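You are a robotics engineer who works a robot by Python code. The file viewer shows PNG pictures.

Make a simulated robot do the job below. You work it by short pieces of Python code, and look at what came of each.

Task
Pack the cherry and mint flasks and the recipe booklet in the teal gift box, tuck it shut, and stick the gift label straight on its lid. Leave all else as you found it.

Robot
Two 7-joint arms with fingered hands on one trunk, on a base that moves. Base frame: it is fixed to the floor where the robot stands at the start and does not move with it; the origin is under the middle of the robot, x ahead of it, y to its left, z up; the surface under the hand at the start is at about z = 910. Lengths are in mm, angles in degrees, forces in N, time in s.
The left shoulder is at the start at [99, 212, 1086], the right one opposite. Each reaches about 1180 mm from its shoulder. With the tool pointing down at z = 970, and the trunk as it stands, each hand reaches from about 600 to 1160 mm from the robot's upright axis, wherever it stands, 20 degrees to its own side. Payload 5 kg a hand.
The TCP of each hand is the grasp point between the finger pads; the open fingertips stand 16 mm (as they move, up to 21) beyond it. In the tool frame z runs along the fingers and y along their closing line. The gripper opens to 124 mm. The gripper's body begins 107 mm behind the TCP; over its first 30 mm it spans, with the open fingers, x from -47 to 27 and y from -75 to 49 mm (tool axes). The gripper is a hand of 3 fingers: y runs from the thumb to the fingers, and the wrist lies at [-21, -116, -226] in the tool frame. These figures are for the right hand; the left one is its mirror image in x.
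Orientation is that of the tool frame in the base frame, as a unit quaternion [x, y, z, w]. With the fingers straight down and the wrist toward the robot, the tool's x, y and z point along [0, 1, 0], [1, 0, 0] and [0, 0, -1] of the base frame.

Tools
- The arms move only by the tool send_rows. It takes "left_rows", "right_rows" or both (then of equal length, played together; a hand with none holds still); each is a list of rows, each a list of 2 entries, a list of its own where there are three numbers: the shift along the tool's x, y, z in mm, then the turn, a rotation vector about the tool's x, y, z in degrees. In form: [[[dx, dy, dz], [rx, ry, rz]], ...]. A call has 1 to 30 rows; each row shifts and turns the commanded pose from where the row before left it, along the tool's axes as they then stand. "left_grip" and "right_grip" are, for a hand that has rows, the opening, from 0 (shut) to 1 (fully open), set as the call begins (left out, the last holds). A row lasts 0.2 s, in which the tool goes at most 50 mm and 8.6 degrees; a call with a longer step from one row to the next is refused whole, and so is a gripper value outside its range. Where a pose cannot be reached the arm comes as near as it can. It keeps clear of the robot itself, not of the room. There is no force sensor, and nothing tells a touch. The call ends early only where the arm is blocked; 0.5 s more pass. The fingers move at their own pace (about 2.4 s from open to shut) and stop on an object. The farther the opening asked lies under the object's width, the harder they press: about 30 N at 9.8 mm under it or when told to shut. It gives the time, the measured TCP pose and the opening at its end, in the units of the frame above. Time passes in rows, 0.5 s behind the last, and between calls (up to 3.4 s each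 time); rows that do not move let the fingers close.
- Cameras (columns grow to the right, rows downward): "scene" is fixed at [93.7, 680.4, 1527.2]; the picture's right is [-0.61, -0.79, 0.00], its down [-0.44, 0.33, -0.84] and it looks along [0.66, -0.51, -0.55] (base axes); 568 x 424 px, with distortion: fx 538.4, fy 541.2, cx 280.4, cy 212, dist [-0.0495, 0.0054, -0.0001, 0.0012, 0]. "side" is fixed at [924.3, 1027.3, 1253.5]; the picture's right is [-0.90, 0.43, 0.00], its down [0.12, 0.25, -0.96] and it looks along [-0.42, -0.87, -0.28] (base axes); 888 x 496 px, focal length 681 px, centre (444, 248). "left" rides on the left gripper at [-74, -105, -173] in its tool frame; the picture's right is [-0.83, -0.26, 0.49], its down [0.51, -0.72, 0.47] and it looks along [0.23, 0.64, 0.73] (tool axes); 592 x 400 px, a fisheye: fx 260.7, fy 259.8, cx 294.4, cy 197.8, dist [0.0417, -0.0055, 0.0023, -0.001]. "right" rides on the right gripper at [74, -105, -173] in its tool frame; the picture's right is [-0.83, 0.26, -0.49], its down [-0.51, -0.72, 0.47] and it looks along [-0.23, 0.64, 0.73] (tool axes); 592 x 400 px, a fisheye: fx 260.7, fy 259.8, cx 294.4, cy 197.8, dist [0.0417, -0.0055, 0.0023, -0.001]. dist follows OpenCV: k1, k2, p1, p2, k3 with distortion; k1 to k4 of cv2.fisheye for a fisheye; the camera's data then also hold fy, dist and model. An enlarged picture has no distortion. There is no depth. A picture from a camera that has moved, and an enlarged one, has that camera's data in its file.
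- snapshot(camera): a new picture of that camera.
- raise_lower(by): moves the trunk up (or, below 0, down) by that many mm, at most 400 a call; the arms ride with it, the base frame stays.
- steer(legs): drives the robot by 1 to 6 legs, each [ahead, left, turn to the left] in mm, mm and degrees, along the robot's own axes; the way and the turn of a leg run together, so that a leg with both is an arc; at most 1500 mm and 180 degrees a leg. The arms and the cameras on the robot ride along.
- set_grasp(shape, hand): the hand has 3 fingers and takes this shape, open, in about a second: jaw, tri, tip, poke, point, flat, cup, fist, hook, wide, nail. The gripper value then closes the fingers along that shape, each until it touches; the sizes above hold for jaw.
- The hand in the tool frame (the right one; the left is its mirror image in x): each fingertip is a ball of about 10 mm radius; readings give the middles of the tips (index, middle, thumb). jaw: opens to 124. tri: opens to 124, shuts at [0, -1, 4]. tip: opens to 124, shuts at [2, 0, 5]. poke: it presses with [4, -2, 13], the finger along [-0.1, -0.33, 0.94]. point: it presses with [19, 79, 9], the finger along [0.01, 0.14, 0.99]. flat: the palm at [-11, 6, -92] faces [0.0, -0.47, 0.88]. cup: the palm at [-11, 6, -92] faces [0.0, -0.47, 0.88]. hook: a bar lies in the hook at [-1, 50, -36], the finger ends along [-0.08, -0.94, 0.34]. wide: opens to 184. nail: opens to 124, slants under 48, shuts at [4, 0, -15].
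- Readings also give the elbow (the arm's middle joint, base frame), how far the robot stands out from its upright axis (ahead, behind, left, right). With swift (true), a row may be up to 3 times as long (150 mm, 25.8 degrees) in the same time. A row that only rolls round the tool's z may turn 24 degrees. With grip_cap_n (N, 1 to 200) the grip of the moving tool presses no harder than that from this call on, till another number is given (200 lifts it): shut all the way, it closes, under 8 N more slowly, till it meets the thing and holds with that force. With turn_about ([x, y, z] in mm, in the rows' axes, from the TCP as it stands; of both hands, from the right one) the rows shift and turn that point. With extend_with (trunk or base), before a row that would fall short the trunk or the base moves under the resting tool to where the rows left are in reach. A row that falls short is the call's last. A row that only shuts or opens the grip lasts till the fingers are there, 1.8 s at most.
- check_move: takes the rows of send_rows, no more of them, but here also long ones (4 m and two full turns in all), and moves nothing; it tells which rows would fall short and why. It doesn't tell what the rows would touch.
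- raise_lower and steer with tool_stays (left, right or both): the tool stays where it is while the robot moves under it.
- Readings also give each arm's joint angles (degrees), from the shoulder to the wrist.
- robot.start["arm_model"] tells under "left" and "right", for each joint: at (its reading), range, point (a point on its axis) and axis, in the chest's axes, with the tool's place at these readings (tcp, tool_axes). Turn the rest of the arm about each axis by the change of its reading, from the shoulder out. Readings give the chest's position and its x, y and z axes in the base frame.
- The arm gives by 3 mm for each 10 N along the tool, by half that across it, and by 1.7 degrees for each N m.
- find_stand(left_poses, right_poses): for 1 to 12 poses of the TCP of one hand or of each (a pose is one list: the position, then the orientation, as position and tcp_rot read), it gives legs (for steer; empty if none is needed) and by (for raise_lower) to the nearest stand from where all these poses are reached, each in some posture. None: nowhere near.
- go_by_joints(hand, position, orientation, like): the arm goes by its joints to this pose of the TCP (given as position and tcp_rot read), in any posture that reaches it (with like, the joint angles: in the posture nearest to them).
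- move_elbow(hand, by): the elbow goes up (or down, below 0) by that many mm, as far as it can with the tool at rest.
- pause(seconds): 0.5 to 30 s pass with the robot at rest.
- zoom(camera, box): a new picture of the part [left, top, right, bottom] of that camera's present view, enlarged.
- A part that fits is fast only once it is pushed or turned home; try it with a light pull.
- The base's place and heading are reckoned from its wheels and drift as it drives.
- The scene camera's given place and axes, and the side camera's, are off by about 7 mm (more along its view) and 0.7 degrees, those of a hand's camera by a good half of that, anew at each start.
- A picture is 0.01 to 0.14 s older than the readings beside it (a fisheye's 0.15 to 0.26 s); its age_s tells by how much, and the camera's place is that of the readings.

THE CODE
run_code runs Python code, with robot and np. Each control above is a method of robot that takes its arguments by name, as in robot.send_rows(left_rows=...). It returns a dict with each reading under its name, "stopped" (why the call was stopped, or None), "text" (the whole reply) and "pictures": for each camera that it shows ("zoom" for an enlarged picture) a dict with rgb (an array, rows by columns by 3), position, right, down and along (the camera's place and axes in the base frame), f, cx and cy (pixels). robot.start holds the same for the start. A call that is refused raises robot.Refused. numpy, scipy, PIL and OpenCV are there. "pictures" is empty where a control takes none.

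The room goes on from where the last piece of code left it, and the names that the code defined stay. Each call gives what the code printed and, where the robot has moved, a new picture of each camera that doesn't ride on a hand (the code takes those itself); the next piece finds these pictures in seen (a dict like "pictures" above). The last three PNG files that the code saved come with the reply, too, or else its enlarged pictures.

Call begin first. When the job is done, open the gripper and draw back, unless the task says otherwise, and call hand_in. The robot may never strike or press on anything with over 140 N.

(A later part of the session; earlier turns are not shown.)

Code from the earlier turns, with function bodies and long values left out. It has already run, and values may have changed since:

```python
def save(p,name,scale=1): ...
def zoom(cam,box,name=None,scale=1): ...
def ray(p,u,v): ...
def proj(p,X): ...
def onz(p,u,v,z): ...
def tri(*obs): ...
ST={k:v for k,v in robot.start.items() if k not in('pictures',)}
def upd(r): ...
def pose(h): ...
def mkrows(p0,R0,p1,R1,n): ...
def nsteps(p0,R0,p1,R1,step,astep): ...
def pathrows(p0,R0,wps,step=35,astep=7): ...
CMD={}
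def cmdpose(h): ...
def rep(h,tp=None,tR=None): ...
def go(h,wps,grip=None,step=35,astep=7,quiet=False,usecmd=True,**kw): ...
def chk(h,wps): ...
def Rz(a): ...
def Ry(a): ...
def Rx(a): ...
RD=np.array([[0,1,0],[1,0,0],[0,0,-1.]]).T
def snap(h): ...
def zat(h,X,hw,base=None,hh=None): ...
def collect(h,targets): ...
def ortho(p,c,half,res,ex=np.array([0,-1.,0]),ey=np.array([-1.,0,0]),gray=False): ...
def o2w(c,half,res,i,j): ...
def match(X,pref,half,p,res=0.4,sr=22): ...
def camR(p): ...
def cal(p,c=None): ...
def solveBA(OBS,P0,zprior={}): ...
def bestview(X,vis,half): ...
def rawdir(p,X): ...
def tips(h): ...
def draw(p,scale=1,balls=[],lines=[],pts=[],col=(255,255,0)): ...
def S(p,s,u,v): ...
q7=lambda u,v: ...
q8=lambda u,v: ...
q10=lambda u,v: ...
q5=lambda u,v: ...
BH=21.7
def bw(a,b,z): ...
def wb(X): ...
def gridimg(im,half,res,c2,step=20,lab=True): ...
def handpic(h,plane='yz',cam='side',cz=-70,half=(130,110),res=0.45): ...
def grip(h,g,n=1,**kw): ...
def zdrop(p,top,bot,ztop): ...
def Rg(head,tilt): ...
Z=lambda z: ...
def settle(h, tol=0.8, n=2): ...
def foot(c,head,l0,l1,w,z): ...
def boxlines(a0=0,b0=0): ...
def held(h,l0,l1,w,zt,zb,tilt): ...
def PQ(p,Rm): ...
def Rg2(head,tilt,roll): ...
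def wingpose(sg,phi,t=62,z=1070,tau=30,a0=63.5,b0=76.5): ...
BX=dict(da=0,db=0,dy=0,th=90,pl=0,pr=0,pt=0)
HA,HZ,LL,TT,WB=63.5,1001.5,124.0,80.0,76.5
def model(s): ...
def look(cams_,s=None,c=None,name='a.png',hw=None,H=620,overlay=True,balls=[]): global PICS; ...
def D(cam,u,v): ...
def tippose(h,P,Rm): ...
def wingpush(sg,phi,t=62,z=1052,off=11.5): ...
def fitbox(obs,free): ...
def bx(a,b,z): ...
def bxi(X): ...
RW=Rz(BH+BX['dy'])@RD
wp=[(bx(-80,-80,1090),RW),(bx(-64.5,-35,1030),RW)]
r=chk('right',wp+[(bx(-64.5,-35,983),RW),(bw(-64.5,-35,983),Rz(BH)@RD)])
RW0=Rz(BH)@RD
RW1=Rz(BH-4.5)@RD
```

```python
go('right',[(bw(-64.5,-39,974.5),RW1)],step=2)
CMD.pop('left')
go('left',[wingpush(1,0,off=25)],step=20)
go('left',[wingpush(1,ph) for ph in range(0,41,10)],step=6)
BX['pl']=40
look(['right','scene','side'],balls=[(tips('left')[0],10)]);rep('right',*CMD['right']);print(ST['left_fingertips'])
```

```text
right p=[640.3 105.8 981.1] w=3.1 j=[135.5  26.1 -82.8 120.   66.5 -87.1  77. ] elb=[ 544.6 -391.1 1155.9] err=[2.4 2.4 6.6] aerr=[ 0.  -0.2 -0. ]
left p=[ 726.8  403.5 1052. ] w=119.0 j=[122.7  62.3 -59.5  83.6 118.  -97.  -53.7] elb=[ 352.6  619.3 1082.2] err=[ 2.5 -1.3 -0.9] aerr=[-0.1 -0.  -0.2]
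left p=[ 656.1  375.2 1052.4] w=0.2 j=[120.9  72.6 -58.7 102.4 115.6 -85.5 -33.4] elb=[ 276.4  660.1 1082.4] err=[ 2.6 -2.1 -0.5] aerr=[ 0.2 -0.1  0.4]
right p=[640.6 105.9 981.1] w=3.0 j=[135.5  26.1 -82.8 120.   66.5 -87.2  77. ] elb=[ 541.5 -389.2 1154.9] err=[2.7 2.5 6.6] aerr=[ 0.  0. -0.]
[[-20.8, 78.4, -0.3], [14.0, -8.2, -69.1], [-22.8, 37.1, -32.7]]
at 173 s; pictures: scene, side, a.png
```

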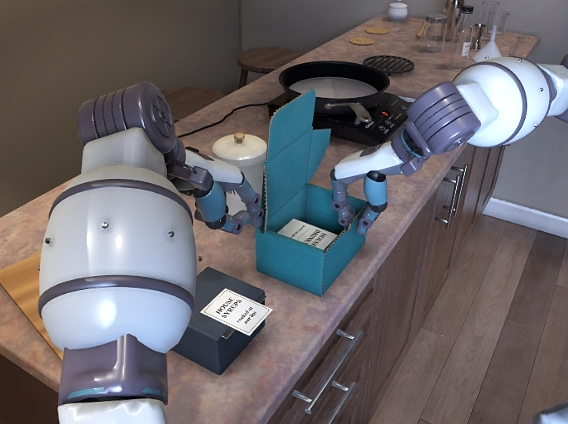

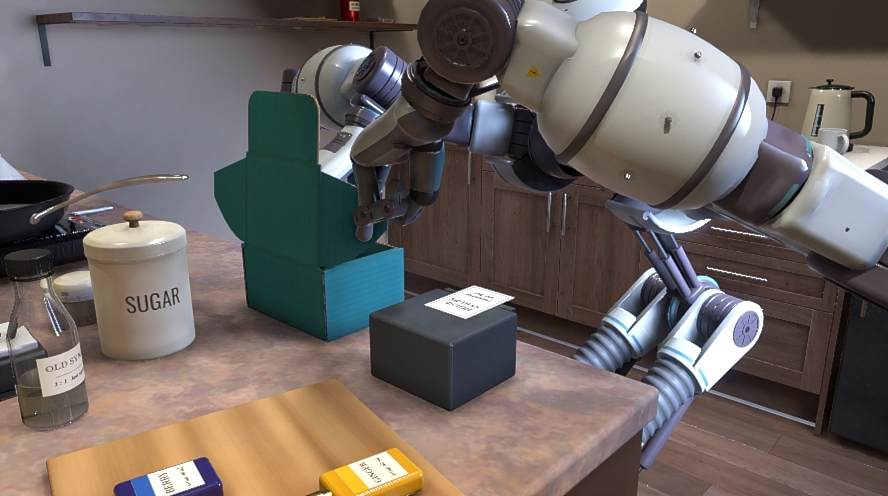

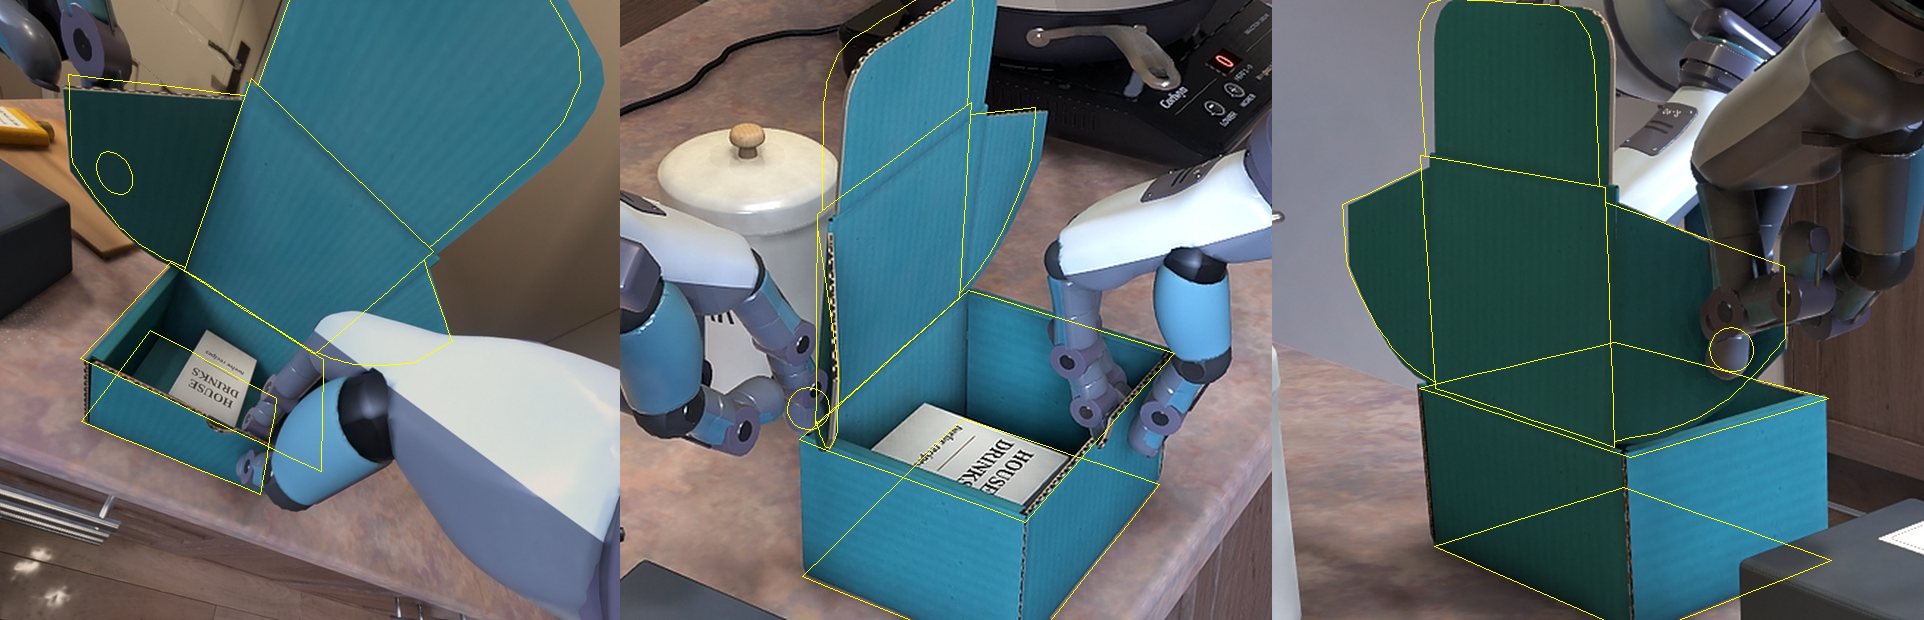

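```python
go('left',[wingpush(1,ph) for ph in range(50,121,10)],step=8)
BX['pl']=120
look(['right','scene','side'],balls=[(tips('left')[0],10)]);rep('right',*CMD['right']);print(ST['left_fingertips'])
go('left',[wingpush(1,ph) for ph in range(110,9,-10)],step=15)
BX['pl']=70
look(['right','scene','side'],balls=[(tips('left')[0],10)],name='b.png')
```

```text
left p=[ 619.7  276.8 1052.2] w=0.2 j=[123.7  73.2 -60.  122.5  96.  -77.5  14. ] elb=[ 270.1  662.1 1096.8] err=[ 3.2 -2.7 -0.7] aerr=[-0.1  0.1  0.3]
right p=[640.1 104.9 980.4] w=2.9 j=[135.2  26.2 -83.  119.9  66.2 -87.   77. ] elb=[ 541.5 -389.2 1154.9] err=[2.2 1.5 5.9] aerr=[ 0.  -0.2 -0.1]
[[-19.2, 77.3, -0.5], [14.0, -8.2, -69.1], [-22.8, 37.1, -32.7]]
left p=[ 700.   395.3 1052.3] w=119.1 j=[119.6  65.9 -56.8  90.6 117.4 -93.4 -47.7] elb=[ 322.4  635.5 1076.9] err=[ 4.2 -1.9 -0.6] aerr=[-0.3 -0.1  0.3]
at 180 s; pictures: scene, side, a.png, b.png
```

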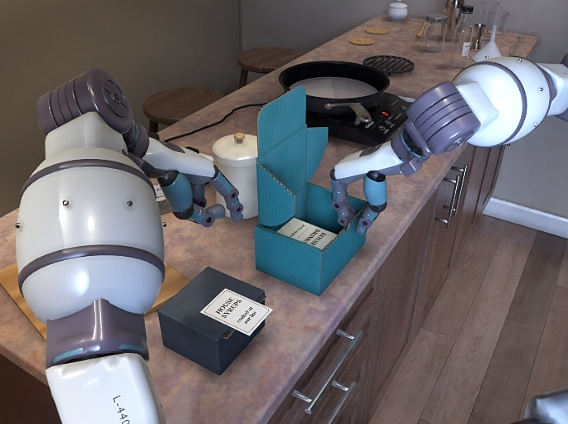

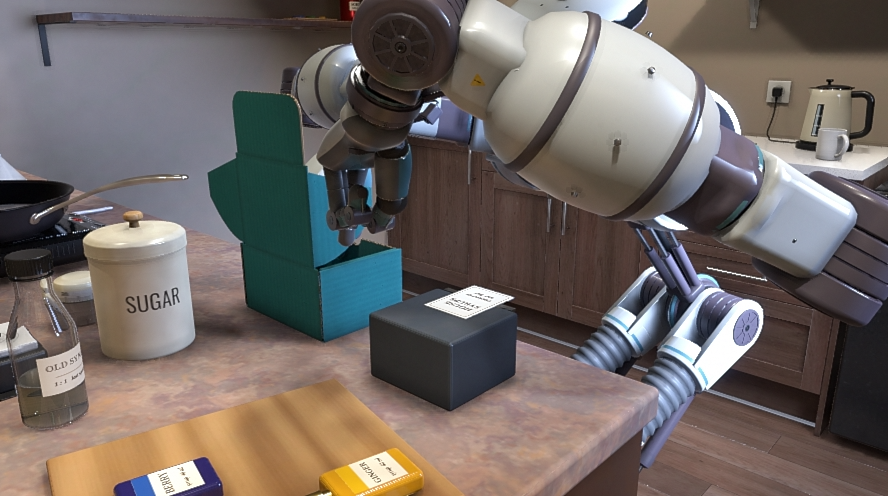

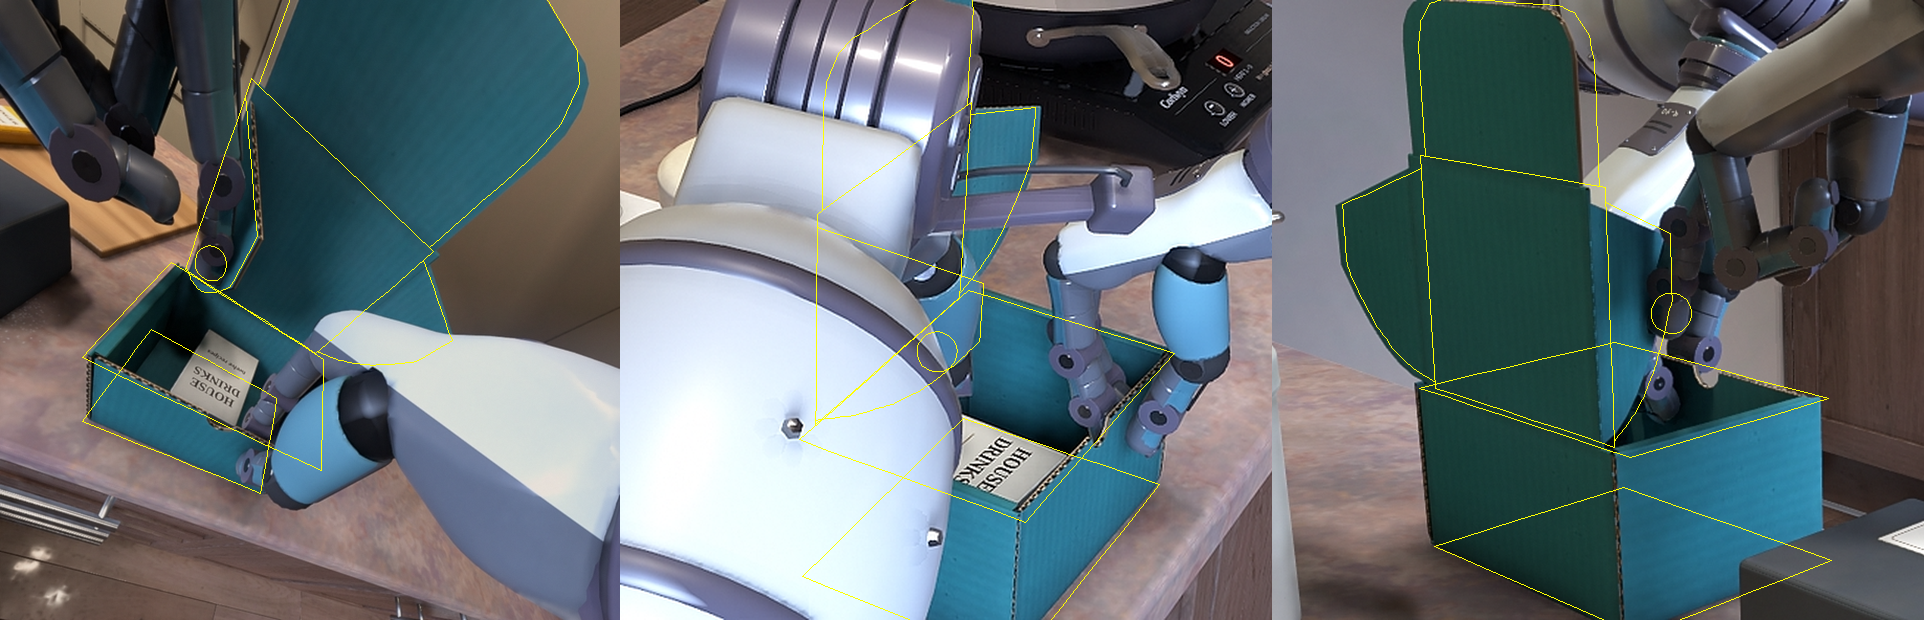

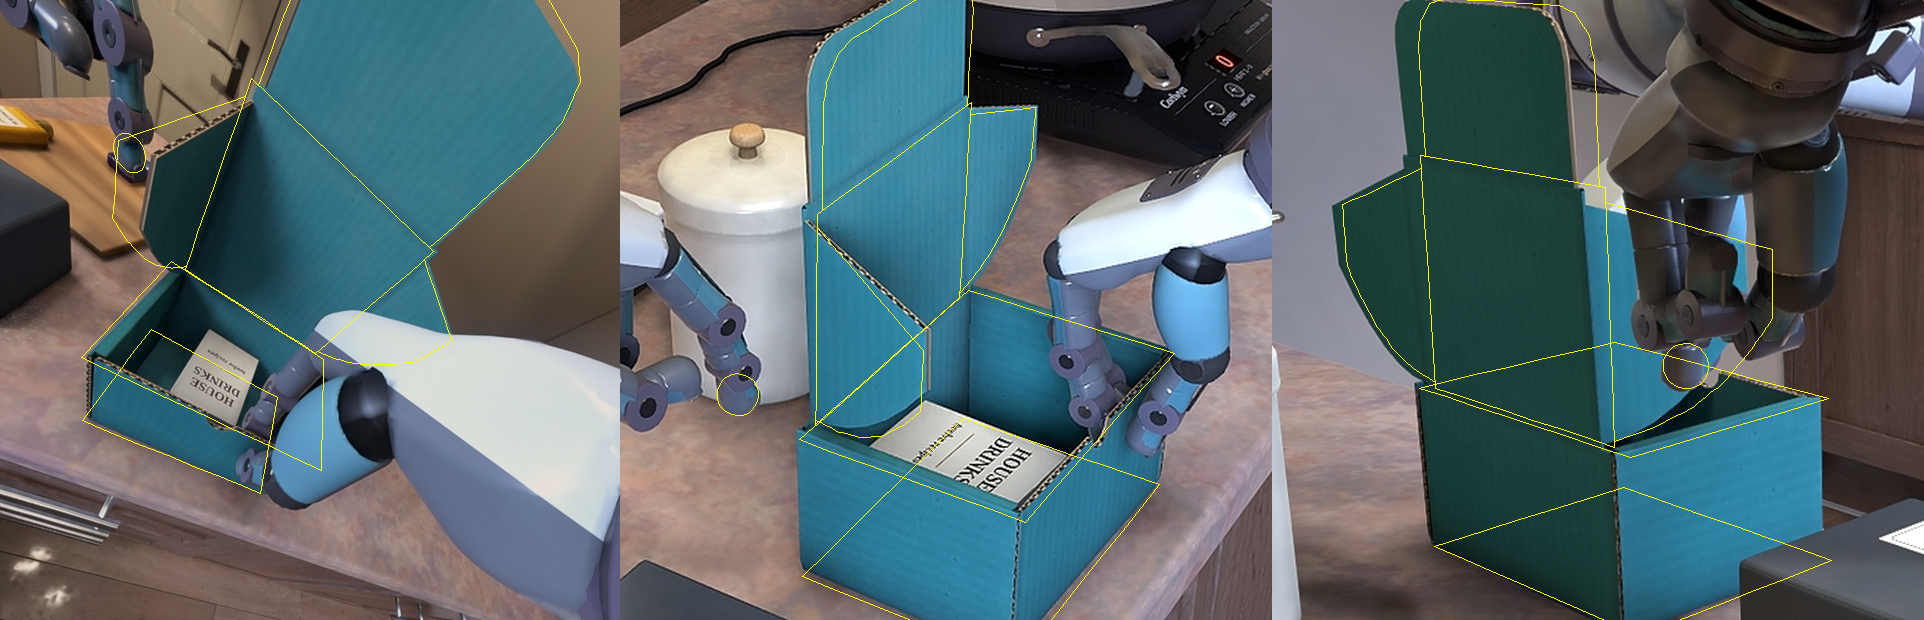

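```python
fitbox([('BLt',D('scene',799,428)),('FLt',D('scene',1019,513)),('BLt',D('side',1614,452)),('BRb',D('side',1431,543)),('FLt',D('side',1821,396)),
        ('FLt',D('right',88,359)),('lidL',D('right',257,88)),('lidL',D('side',1584,187)),('lidL',D('scene',805,206)),('lidR',D('side',1405,155)),
        ('wLu',D('right',155,159)),('wLd',D('right',143,233)),('wLu',D('scene',928,328)),('wLd',D('scene',928,390)),('wRu',D('scene',1037,106)),('wRu',D('side',1332,205))],['da','db','dy','th','pl','pr'])
```

```text
{'da': 1.9, 'db': -3.9, 'dy': -1.2, 'th': 90.6, 'pl': 77.8, 'pr': -0.2, 'pt': 0} [2.3 1.7 2.5 1.3 1.7 2.7 2.8 0.4 1.9 0.6 1.7 2.2 1.5 1.1 1.7 1.1]
at 180 s; pictures: none, as the robot has not moved
```

```python
go('right',[(bw(-64.5,-39,980),RW1)],step=3)
grip('right',0.25,n=4)
CMD.pop('right');CMD.pop('left')
go('right',[(bw(-66,-39,1035),RW0),(bw(-110,-160,1080),Rz(BH+25)@Ry(-15)@RD)],step=20)
def Rbox(): return Rz(BH+BX['dy'])
def Rhor(head,down,xup=1):
    z=Rz(head)@Ry(down)@np.array([1.,0,0]);x=xup*(Rz(head)@Ry(down)@np.array([0,0,1.]))
    return Rbox()@np.stack([x,np.cross(z,x),z],1)
def lidpt(u,w,b,th):
    t=np.radians(th);return bx(HA-u*np.cos(t)-w*np.sin(t),b,HZ+u*np.sin(t)-w*np.cos(t))
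def tuckpt(r,off,b,ph,th):
    f=np.radians(ph);return lidpt(LL+r*np.cos(f)+off*np.sin(f),r*np.sin(f)-off*np.cos(f),b,th)
for hd,dn in[(75,10),(75,20),(60,20)]:
    RF=Rhor(hd,dn);chk('right',[tippose('right',bx(0,-120,1092),RF),tippose('right',bx(50,-5,1092),RF)])
def Rtl(yaw,roll): return Rbox()@Rz(yaw+90)@Rx(-roll)@Rz(-90)@RD
for roll in(0,20):
    chk('left',[tippose('left',bx(100,150,1190),Rtl(-105,roll))]+[tippose('left',tuckpt(62,12,15,ph,90),Rtl(-105+ph*0.25,roll)) for ph in range(0,101,20)])
```

```text
right p=[640.1 104.8 980.8] w=3.1 j=[135.2  26.1 -82.9 119.9  66.4 -87.1  77. ] elb=[ 539.4 -389.8 1158.4] err=[2.2 1.4 0.8] aerr=[ 0.  0. -0.]
right w 30.6 [[9.2, 25.0, 5.1], [-15.8, 25.0, 4.1], [0.5, -26.0, 3.4]] None
right p=[ 642.6  -28.8 1080.8] w=30.8 j=[131.1  51.7 -68.6 126.4  80.4 -63.3  33.8] elb=[ 417.4 -566.  1121.2] err=[ 2.2 -3.   0.8] aerr=[ 0.  -0.1 -0.1]
every row is in reach
right fingertips at the last pose, as now bent (base frame): [[682.0, 169.0, 1081.0], [683.0, 164.0, 1058.0], [632.0, 162.0, 1073.0]]
every row is in reach
right fingertips at the last pose, as now bent (base frame): [[682.0, 167.0, 1081.0], [683.0, 158.0, 1059.0], [632.0, 159.0, 1074.0]]
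every row is in reach
right fingertips at the last pose, as now bent (base frame): [[683.0, 181.0, 1081.0], [681.0, 172.0, 1059.0], [632.0, 186.0, 1074.0]]
every row is in reach
left fingertips at the last pose, as now bent (base frame): [[678.0, 175.0, 1128.0], [664.0, 265.0, 1197.0], [655.0, 207.0, 1161.0]]
every row is in reach
left fingertips at the last pose, as now bent (base frame): [[678.0, 175.0, 1127.0], [654.0, 282.0, 1163.0], [650.0, 215.0, 1145.0]]
at 185 s; pictures: scene, side
```

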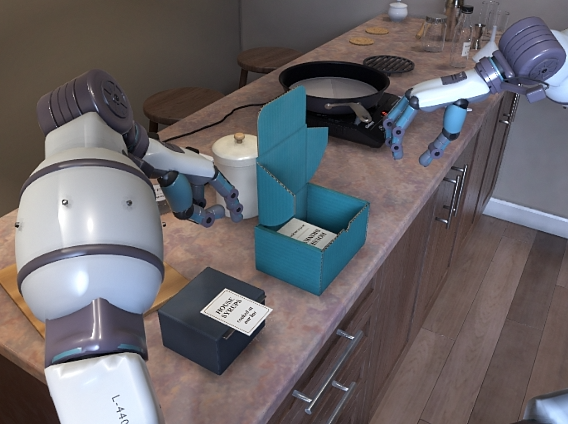

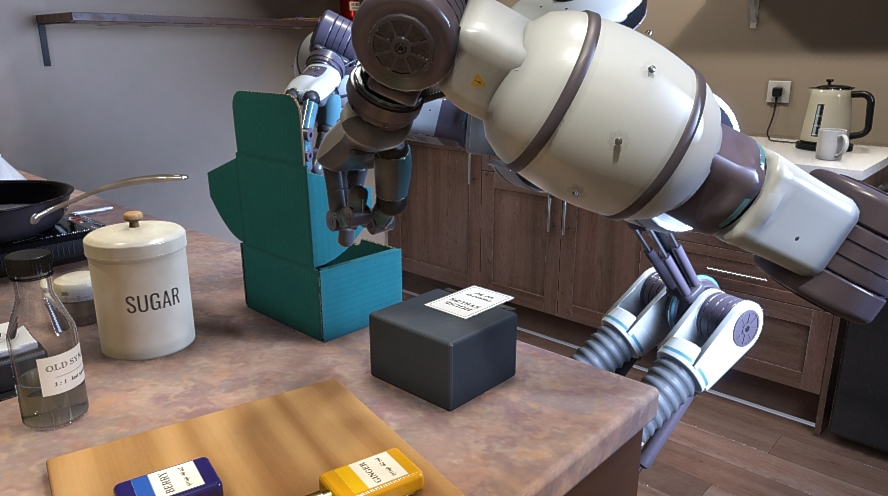

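```python
upd(robot.set_grasp(shape='point',hand='right'));print(ST['right_fingertips'])
RF=Rhor(75,6)
wp=[tippose('right',bx(-20,-150,1095),RF),tippose('right',bx(25,-5,1091),RF)]
r=chk('right',wp+[tippose('right',bx(51,-5,1091),RF)])
if 'every row' in r['text']:
    go('right',wp,step=25)
    go('left',[tippose('left',bx(105,170,1190),Rtl(-105,5)),tippose('left',tuckpt(62,30,10,0,90),Rtl(-105,5))],step=30)
    upd(robot.pause(seconds=0.5))
    print(bxi(tips('left')[0]),bxi(tips('right')[0]))
    look(['right','scene','side'],c=bx(30,0,1090),balls=[(tips('left')[0],10),(tips('right')[0],10)])
```

```text
[[18.8, 78.7, -1.4], [-12.5, -9.0, -67.2], [24.3, 39.7, -32.4]]
every row is in reach
right fingertips at the last pose, as now bent (base frame): [[737.0, 171.0, 1092.0], [656.0, 94.0, 1067.0], [701.0, 136.0, 1100.0]]
right p=[ 634.8  155.6 1075.3] w=0.1 j=[ 94.5  36.1 -54.8 129.3  38.1 -39.3 121.5] elb=[ 455.9 -469.3  883.1] err=[0.6 1.3 3.2] aerr=[-0.1 -0.1 -0. ]
left p=[ 781.6  282.  1177.9] w=119.1 j=[ 133.5   46.2  -58.3   72.1  118.4 -100.   -45.1] elb=[ 449.7  534.7 1136. ] err=[-0.6 -0.1 -3.7] aerr=[ 0.3  0.1 -0.3]
[  92.5   11.3 1184.7] [  24.3   -6.1 1094.4]
at 195 s; pictures: scene, side, a.png
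```

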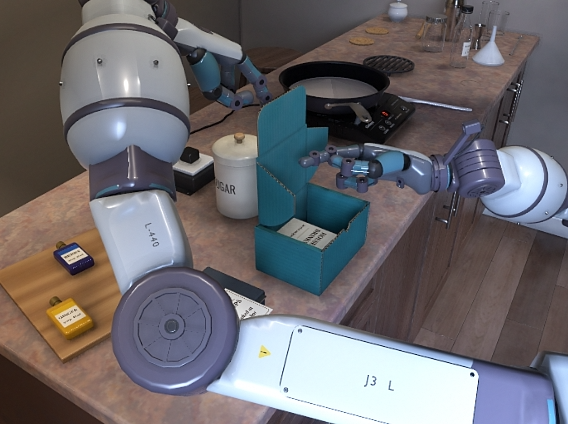

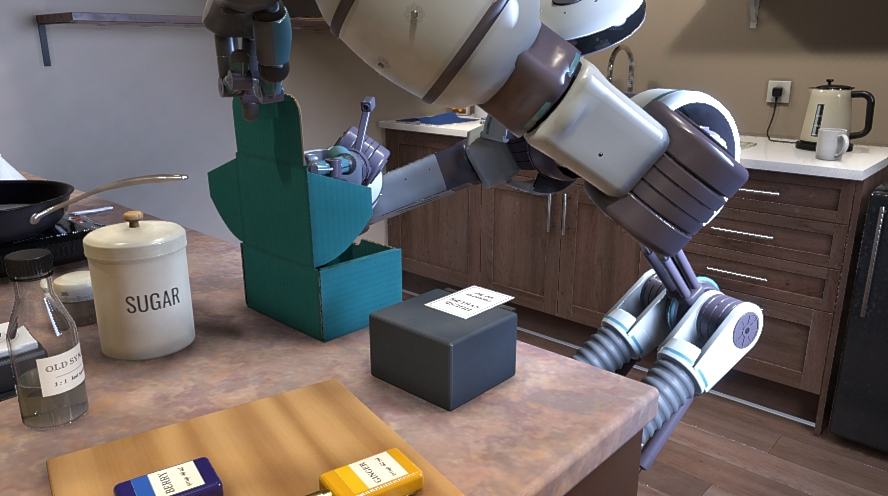

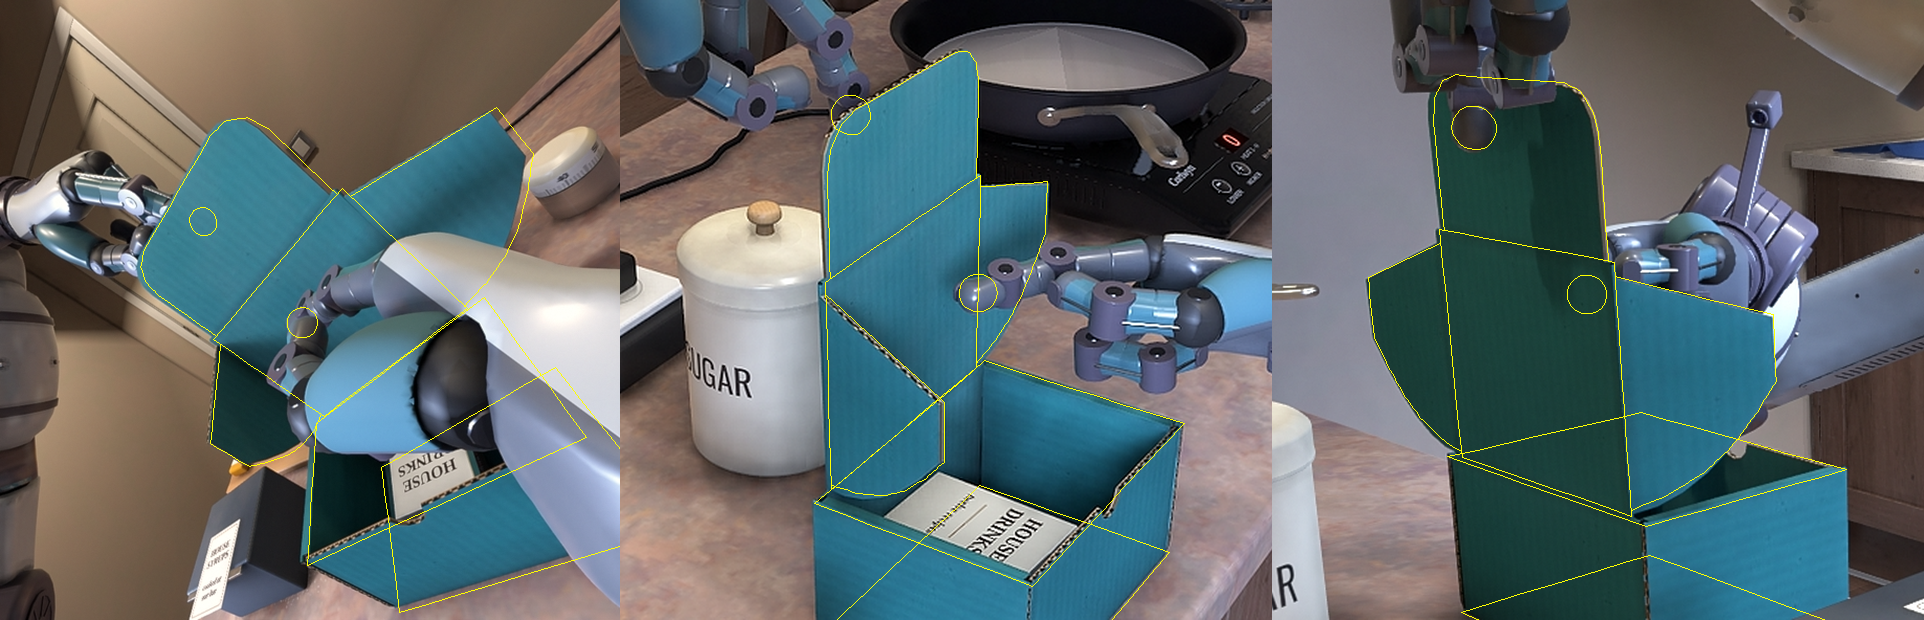

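```python
CMD.pop('left');CMD.pop('right')
go('right',[tippose('right',bx(49,-3,1093),RF)],step=10)
def tuckL(ph,th=89,r=64,off=12): return tippose('left',tuckpt(r,off,5,ph,th),Rtl(-105+ph*0.25,5))
go('left',[tuckL(ph) for ph in range(0,46,9)],step=6)
BX['pt']=45
print(bxi(tips('left')[0]),bxi(tips('right')[0]))
look(['right','scene','side'],c=bx(30,0,1090),balls=[(tips('left')[0],10),(tips('right')[0],10)])
```

```text
right p=[ 655.2  163.9 1074.5] w=0.1 j=[ 95.   34.8 -55.8 126.1  38.7 -37.7 120. ] elb=[ 457.8 -461.1  888.5] err=[-0.8 -0.7  0.4] aerr=[ 0.  -0.1 -0.1]
left p=[ 704.7  253.2 1175.2] w=0.0 j=[129.3  55.8 -56.2  93.8 116.3 -88.8 -25.9] elb=[ 394.1  589.1 1126.6] err=[ 1.9 -0.5  2.5] aerr=[-0.3 -0.2  0.3]
[  26.3    5.  1182.7] [  46.3   -3.5 1092.1]
at 200 s; pictures: scene, side, a.png
```

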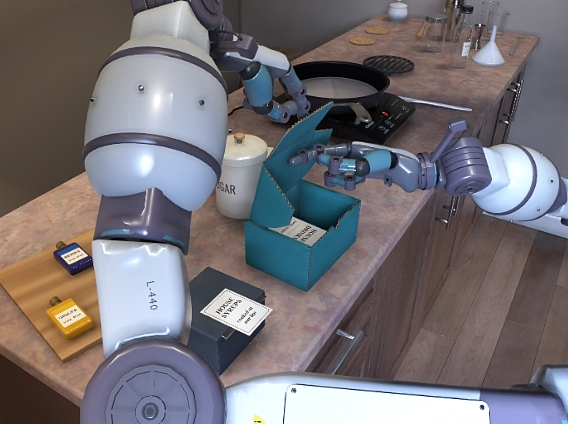

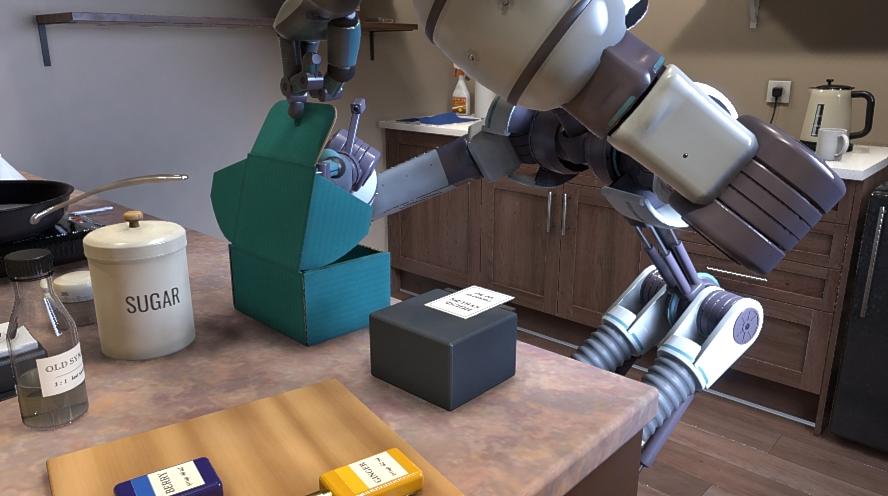

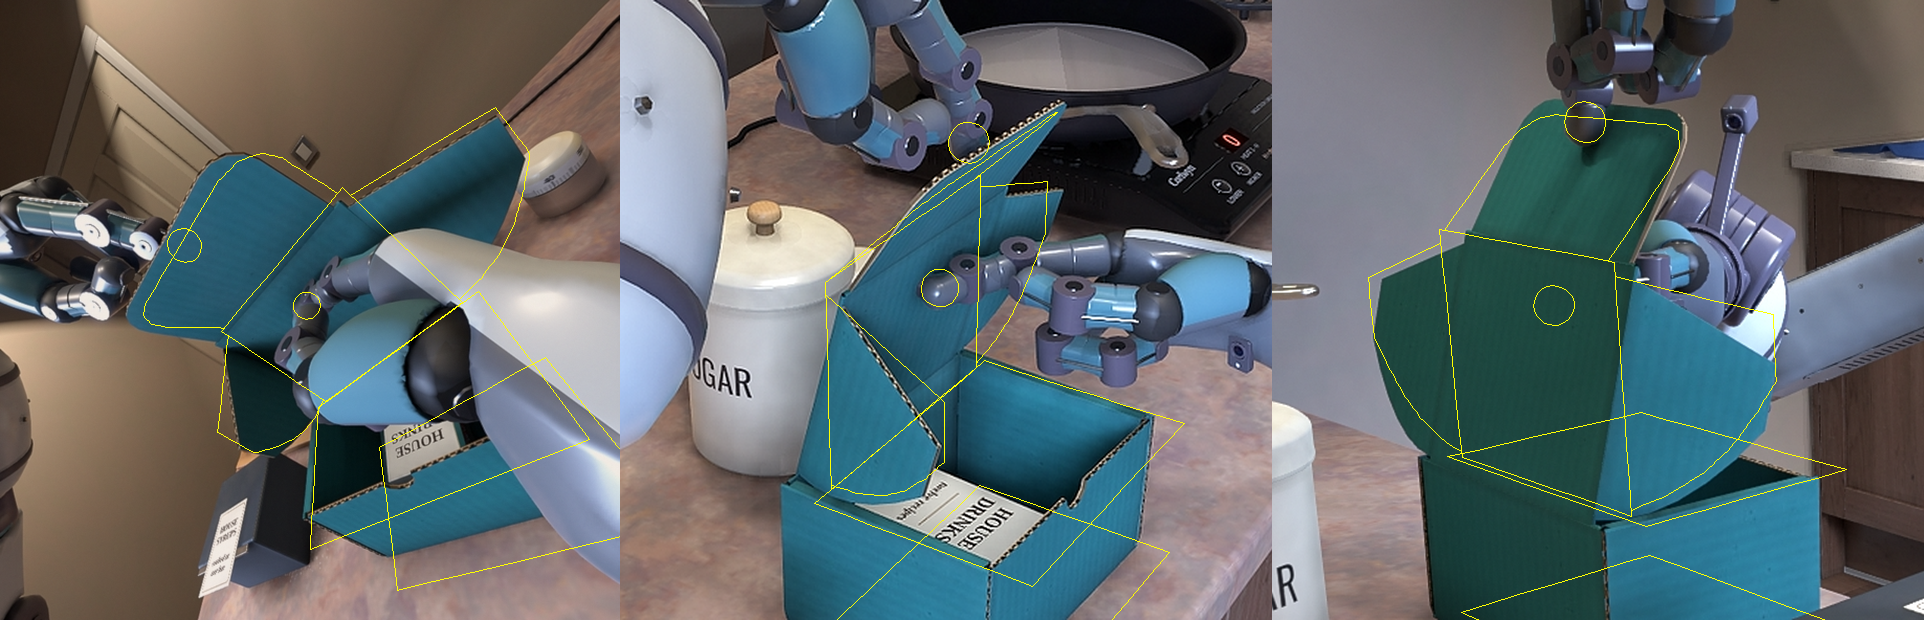

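```python
fitbox([('BLt',D('scene',780,484)),('FLt',D('scene',991,568)),('FRt',D('scene',1153,417)),('BLt',D('side',1603,527)),('BRt',D('side',1419,459)),('FLt',D('side',1819,477)),
        ('lidL',D('side',1636,265)),('lidL',D('scene',842,295)),('lidR',D('side',1466,231)),('lidL',D('right',218,343)),
        ('wLu',D('scene',940,448)),('wLu',D('side',1775,362)),('wRu',D('scene',1062,190)),('wRu',D('side',1382,276)),('wRu',D('right',506,115)),('tR',D('scene',1057,101)),('tL',D('right',133,290))],['da','db','dy','th','pl','pr','pt'])
print(bxi(tips('left')[0]),bxi(tips('right')),bxi(lidpt(LL,0,0,BX['th'])))
```

```text
{'da': 21.0, 'db': -4.2, 'dy': -3.1, 'th': 74.8, 'pl': 77.5, 'pr': -0.5, 'pt': 15.1} [2.9 2.6 1.6 4.4 1.6 1.2 1.3 2.2 1.7 3.8 0.5 1.  0.7 2.3 2.4 3.3 3.1]
[   7.     5.2 1182.7] [[  27.3   -2.7 1092.1]
 [ -72.4  -53.7 1068.3]
 [ -18.7  -25.4 1101. ]] [  31.    -0.  1121.2]
at 200 s; pictures: none, as the robot has not moved
```

```python
def tuckL(ph,th,r=62,off=12): return tippose('left',tuckpt(r,off,3,ph,th),Rtl(-95+ph*0.15,5))
CMD.pop('left')
print(bxi(tuckpt(72,12,5,15,74.8)))
go('left',[tuckL(25,74.8,r=69),tuckL(35,74.8,r=67)]+[tuckL(ph,74.8,r=65) for ph in (45,55,65)],step=5)
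BX['pt']=65
print(bxi(tips('left')[0]),bxi(tips('right')[0]))
look(['right','scene','side'],c=bx(10,0,1060),balls=[(tips('left')[0],10),(tips('right')[0],10)])
```

```text
[   5.1    5.  1189.4]
left p=[ 661.8  239.  1140.5] w=119.1 j=[126.   61.5 -55.7 105.7 113.5 -82.7 -16. ] elb=[ 351.6  617.7 1107.4] err=[ 1.1 -0.5  2.4] aerr=[-0.1  0.3  0.2]
[ -29.4    3.5 1146.9] [  28.4   -3.4 1093.7]
at 204 s; pictures: scene, side, a.png
```

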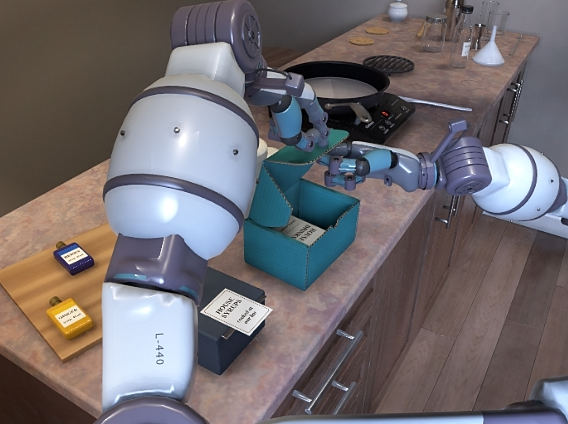

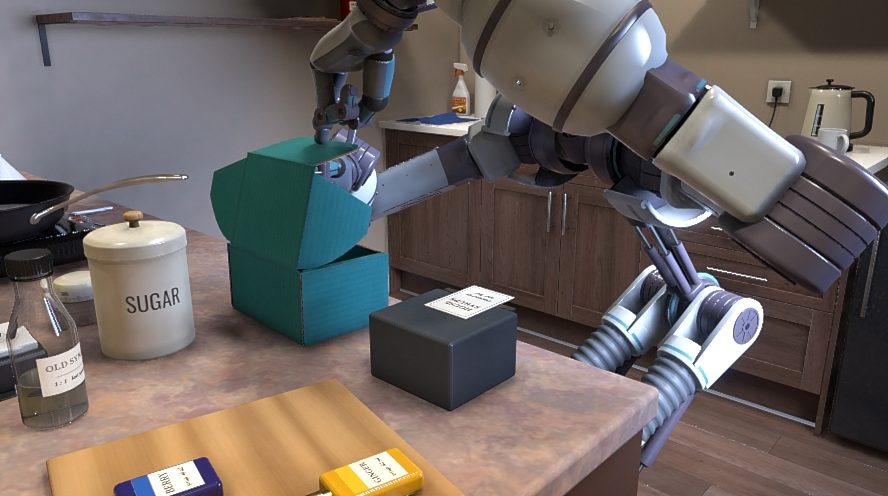

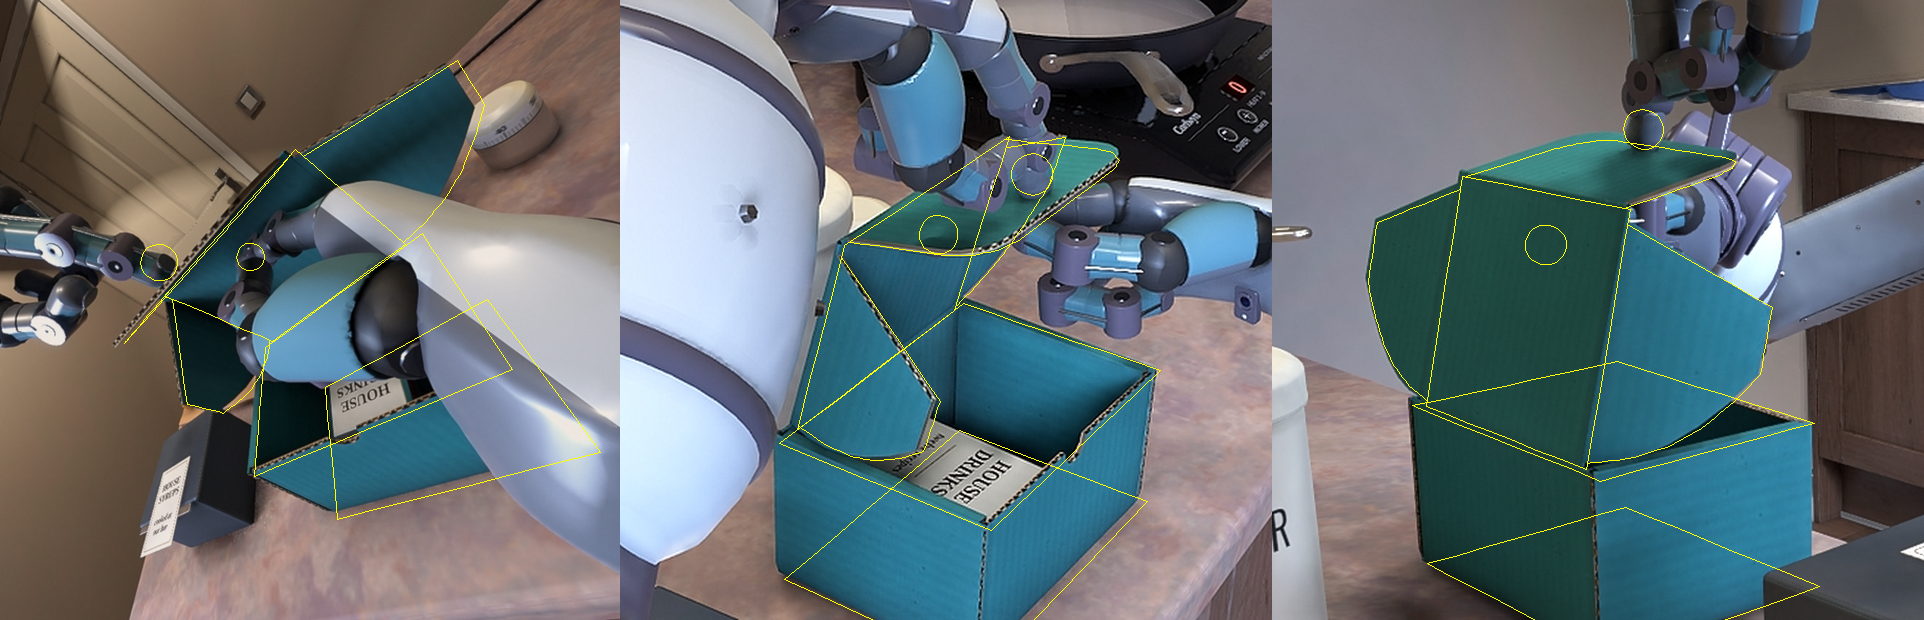

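```python
p,Rm=CMD['right']
go('right',[(p+Rbox()@np.array([5,0,-19]),Rm)],step=5)
go('left',[tuckL(ph,74.8,r=64) for ph in (72,79,86)],step=5)
BX['pt']=85
look(['right','scene','side'],c=bx(10,0,1060),balls=[(tips('left')[0],10),(tips('right')[0],10)])
go('left',[tuckL(ph,74.8,r=62) for ph in (75,60,45)]+[tippose('left',bx(10,20,1215),Rtl(-88,5))],step=10)
p,Rm=CMD['right']
go('right',[(p+Rbox()@np.array([-40,-10,0]),Rm)],step=10)
BX['pt']=50;BX['th']=82
look(['right','scene','side'],c=bx(10,0,1060),name='b.png')
```

```text
right p=[ 660.   165.8 1054.2] w=0.2 j=[ 92.7  34.9 -56.6 124.8  37.9 -35.2 118.4] elb=[ 451.9 -459.2  880.1] err=[-0.7 -0.4 -0.9] aerr=[-0.   0.1  0.3]
left p=[ 652.2  237.8 1114.2] w=119.1 j=[123.   64.1 -56.  110.2 110.6 -79.1 -13.2] elb=[ 331.5  627.6 1101.9] err=[-1.3  0.2 -0.4] aerr=[ 0.3 -0.2 -0.1]
left p=[ 697.5  268.3 1208.5] w=119.1 j=[130.2  55.3 -53.2  92.3 114.8 -92.3 -22.4] elb=[ 388.6  587.9 1136.1] err=[-0.5 -0.9 -0.6] aerr=[ 0.1  0.1 -0.2]
right p=[ 624.4  142.9 1053.8] w=0.2 j=[ 89.3  38.1 -54.3 130.6  36.8 -37.  119.6] elb=[ 426.9 -484.1  870.7] err=[-1.6 -1.  -1.3] aerr=[0.  0.1 0.1]
at 212 s; pictures: scene, side, a.png, b.png
```

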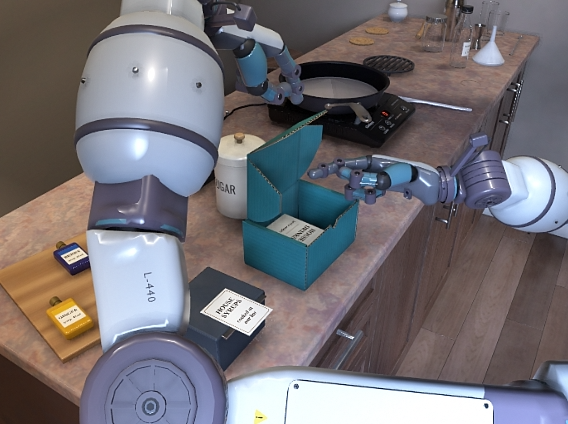

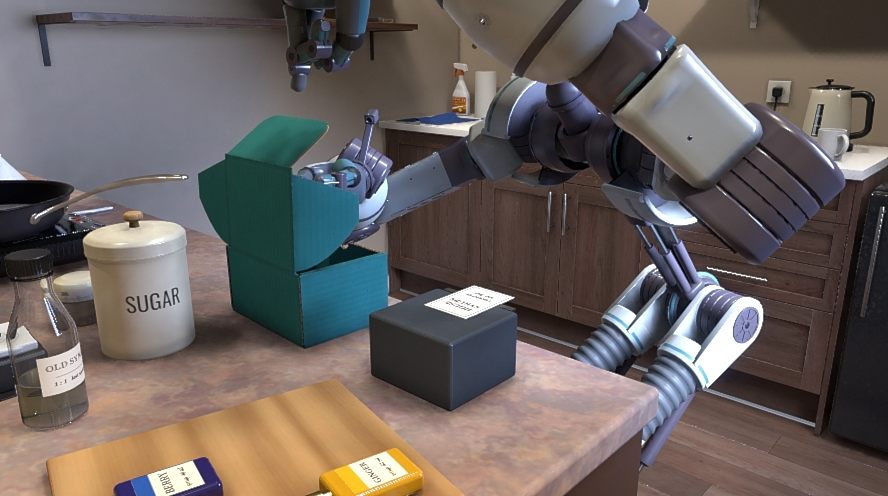

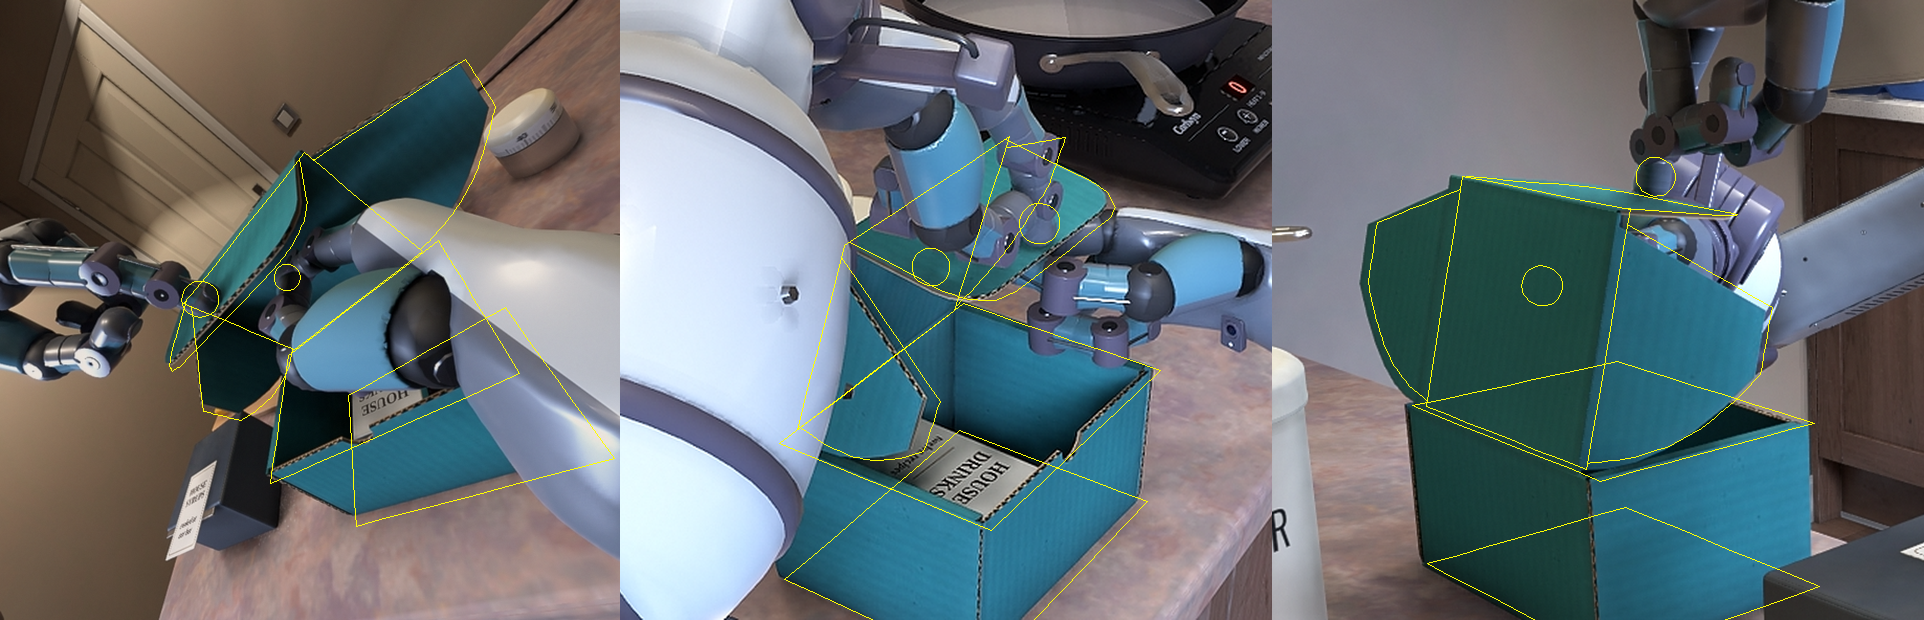

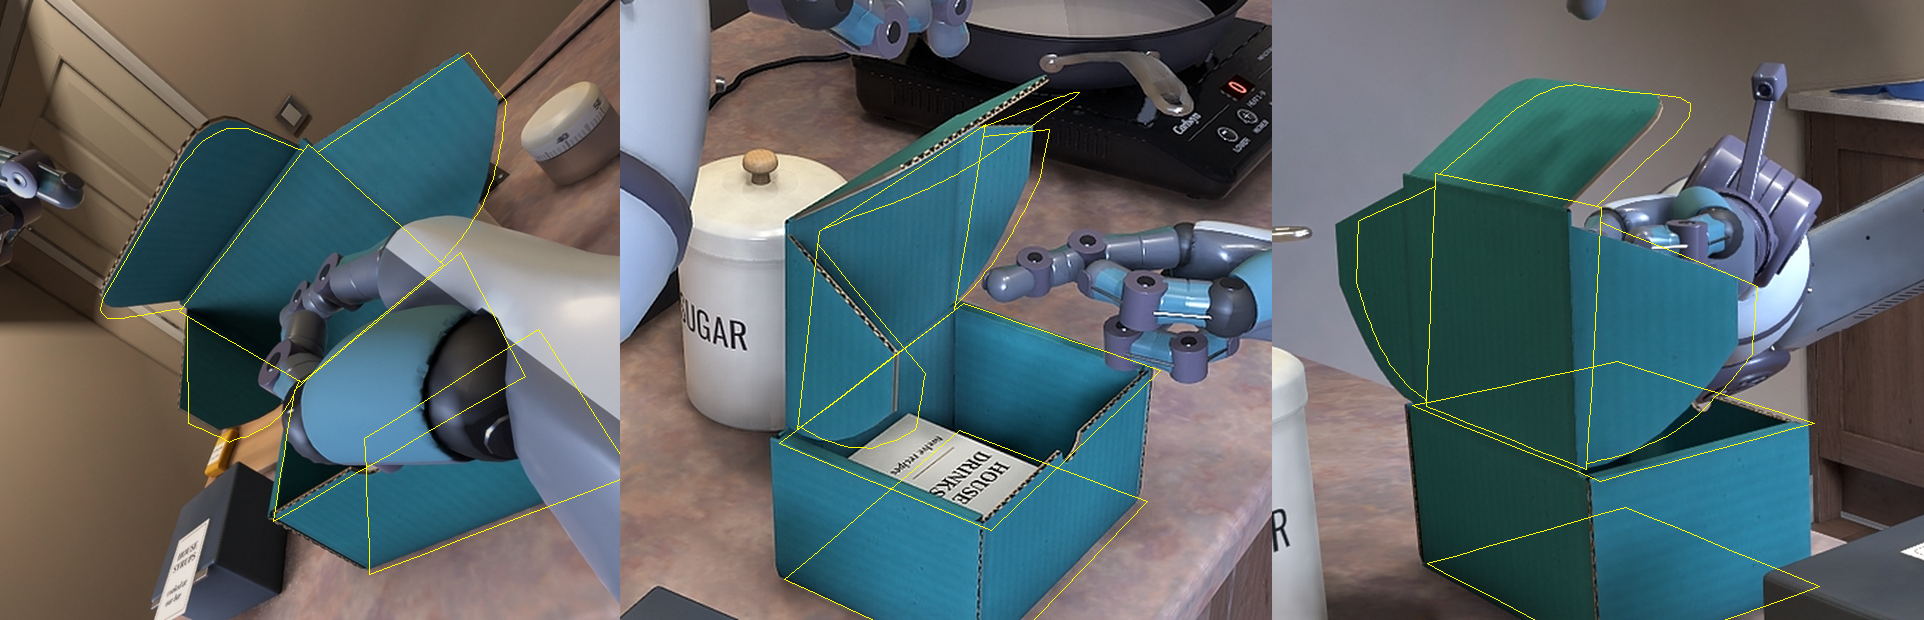

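```python
fitbox([('BLt',D('scene',772,440)),('FLt',D('scene',981,526)),('FRt',D('scene',1148,368)),('BLt',D('side',1591,477)),('BRt',D('side',1406,405)),('FLt',D('side',1809,425)),('BLb',D('scene',778,575)),('BRb',D('side',1421,563)),
        ('lidL',D('side',1569,208)),('lidL',D('scene',787,220)),('lidR',D('side',1405,173)),('lidL',D('right',183,305)),
        ('wLu',D('scene',897,353)),('wLu',D('side',1738,281)),('wRu',D('scene',1032,125)),('wRu',D('side',1337,221)),('tR',D('scene',1044,77))],['da','db','dy','th','pl','pr','pt'])
CMD.pop('left');CMD.pop('right')
go('right',[tippose('right',bx(-60,-170,1095),RF),tippose('right',bx(-30,-260,1110),Rbox()@Rz(90)@RD)],step=30)
go('left',[tippose('left',bx(-110,100,1190),Rtl(-70,0))],step=30)
upd(robot.set_grasp(shape='jaw',hand='left'))
RWL=Rbox()@RD
wp=[(bx(-100,60,1100),RWL),(bx(-64.5,37,1030),RWL)]
r=chk('left',wp+[(bx(-64.5,37,976),RWL)])
```

```text
{'da': 26.0, 'db': -3.9, 'dy': -3.4, 'th': 87.0, 'pl': 75.3, 'pr': -0.4, 'pt': 50.8} [0.7 0.4 2.5 2.9 1.5 0.7 1.1 1.6 1.3 2.4 1.6 3.7 0.8 2.9 0.8 0.9 2.6]
right p=[ 805.4 -155.6 1114.4] w=0.2 j=[ 125.5   31.2  -55.7   67.9  113.  -106.8  -59.8] elb=[ 520.6 -434.8 1119.2] err=[ 0.6 -0.6  3.5] aerr=[0. 0. 0.]
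left p=[ 539.3  302.6 1192. ] w=119.1 j=[131.6  72.7 -49.5 117.  114.9 -92.1   2.5] elb=[ 265.3  659.9 1131.3] err=[-0.4 -0.5  1.1] aerr=[0.3 0.2 0.3]
every row is in reach
left fingertips at the last pose, as now bent (base frame): [[705.0, 199.0, 970.0], [691.0, 221.0, 969.0], [570.0, 162.0, 971.0]]
at 220 s; pictures: scene, side
```

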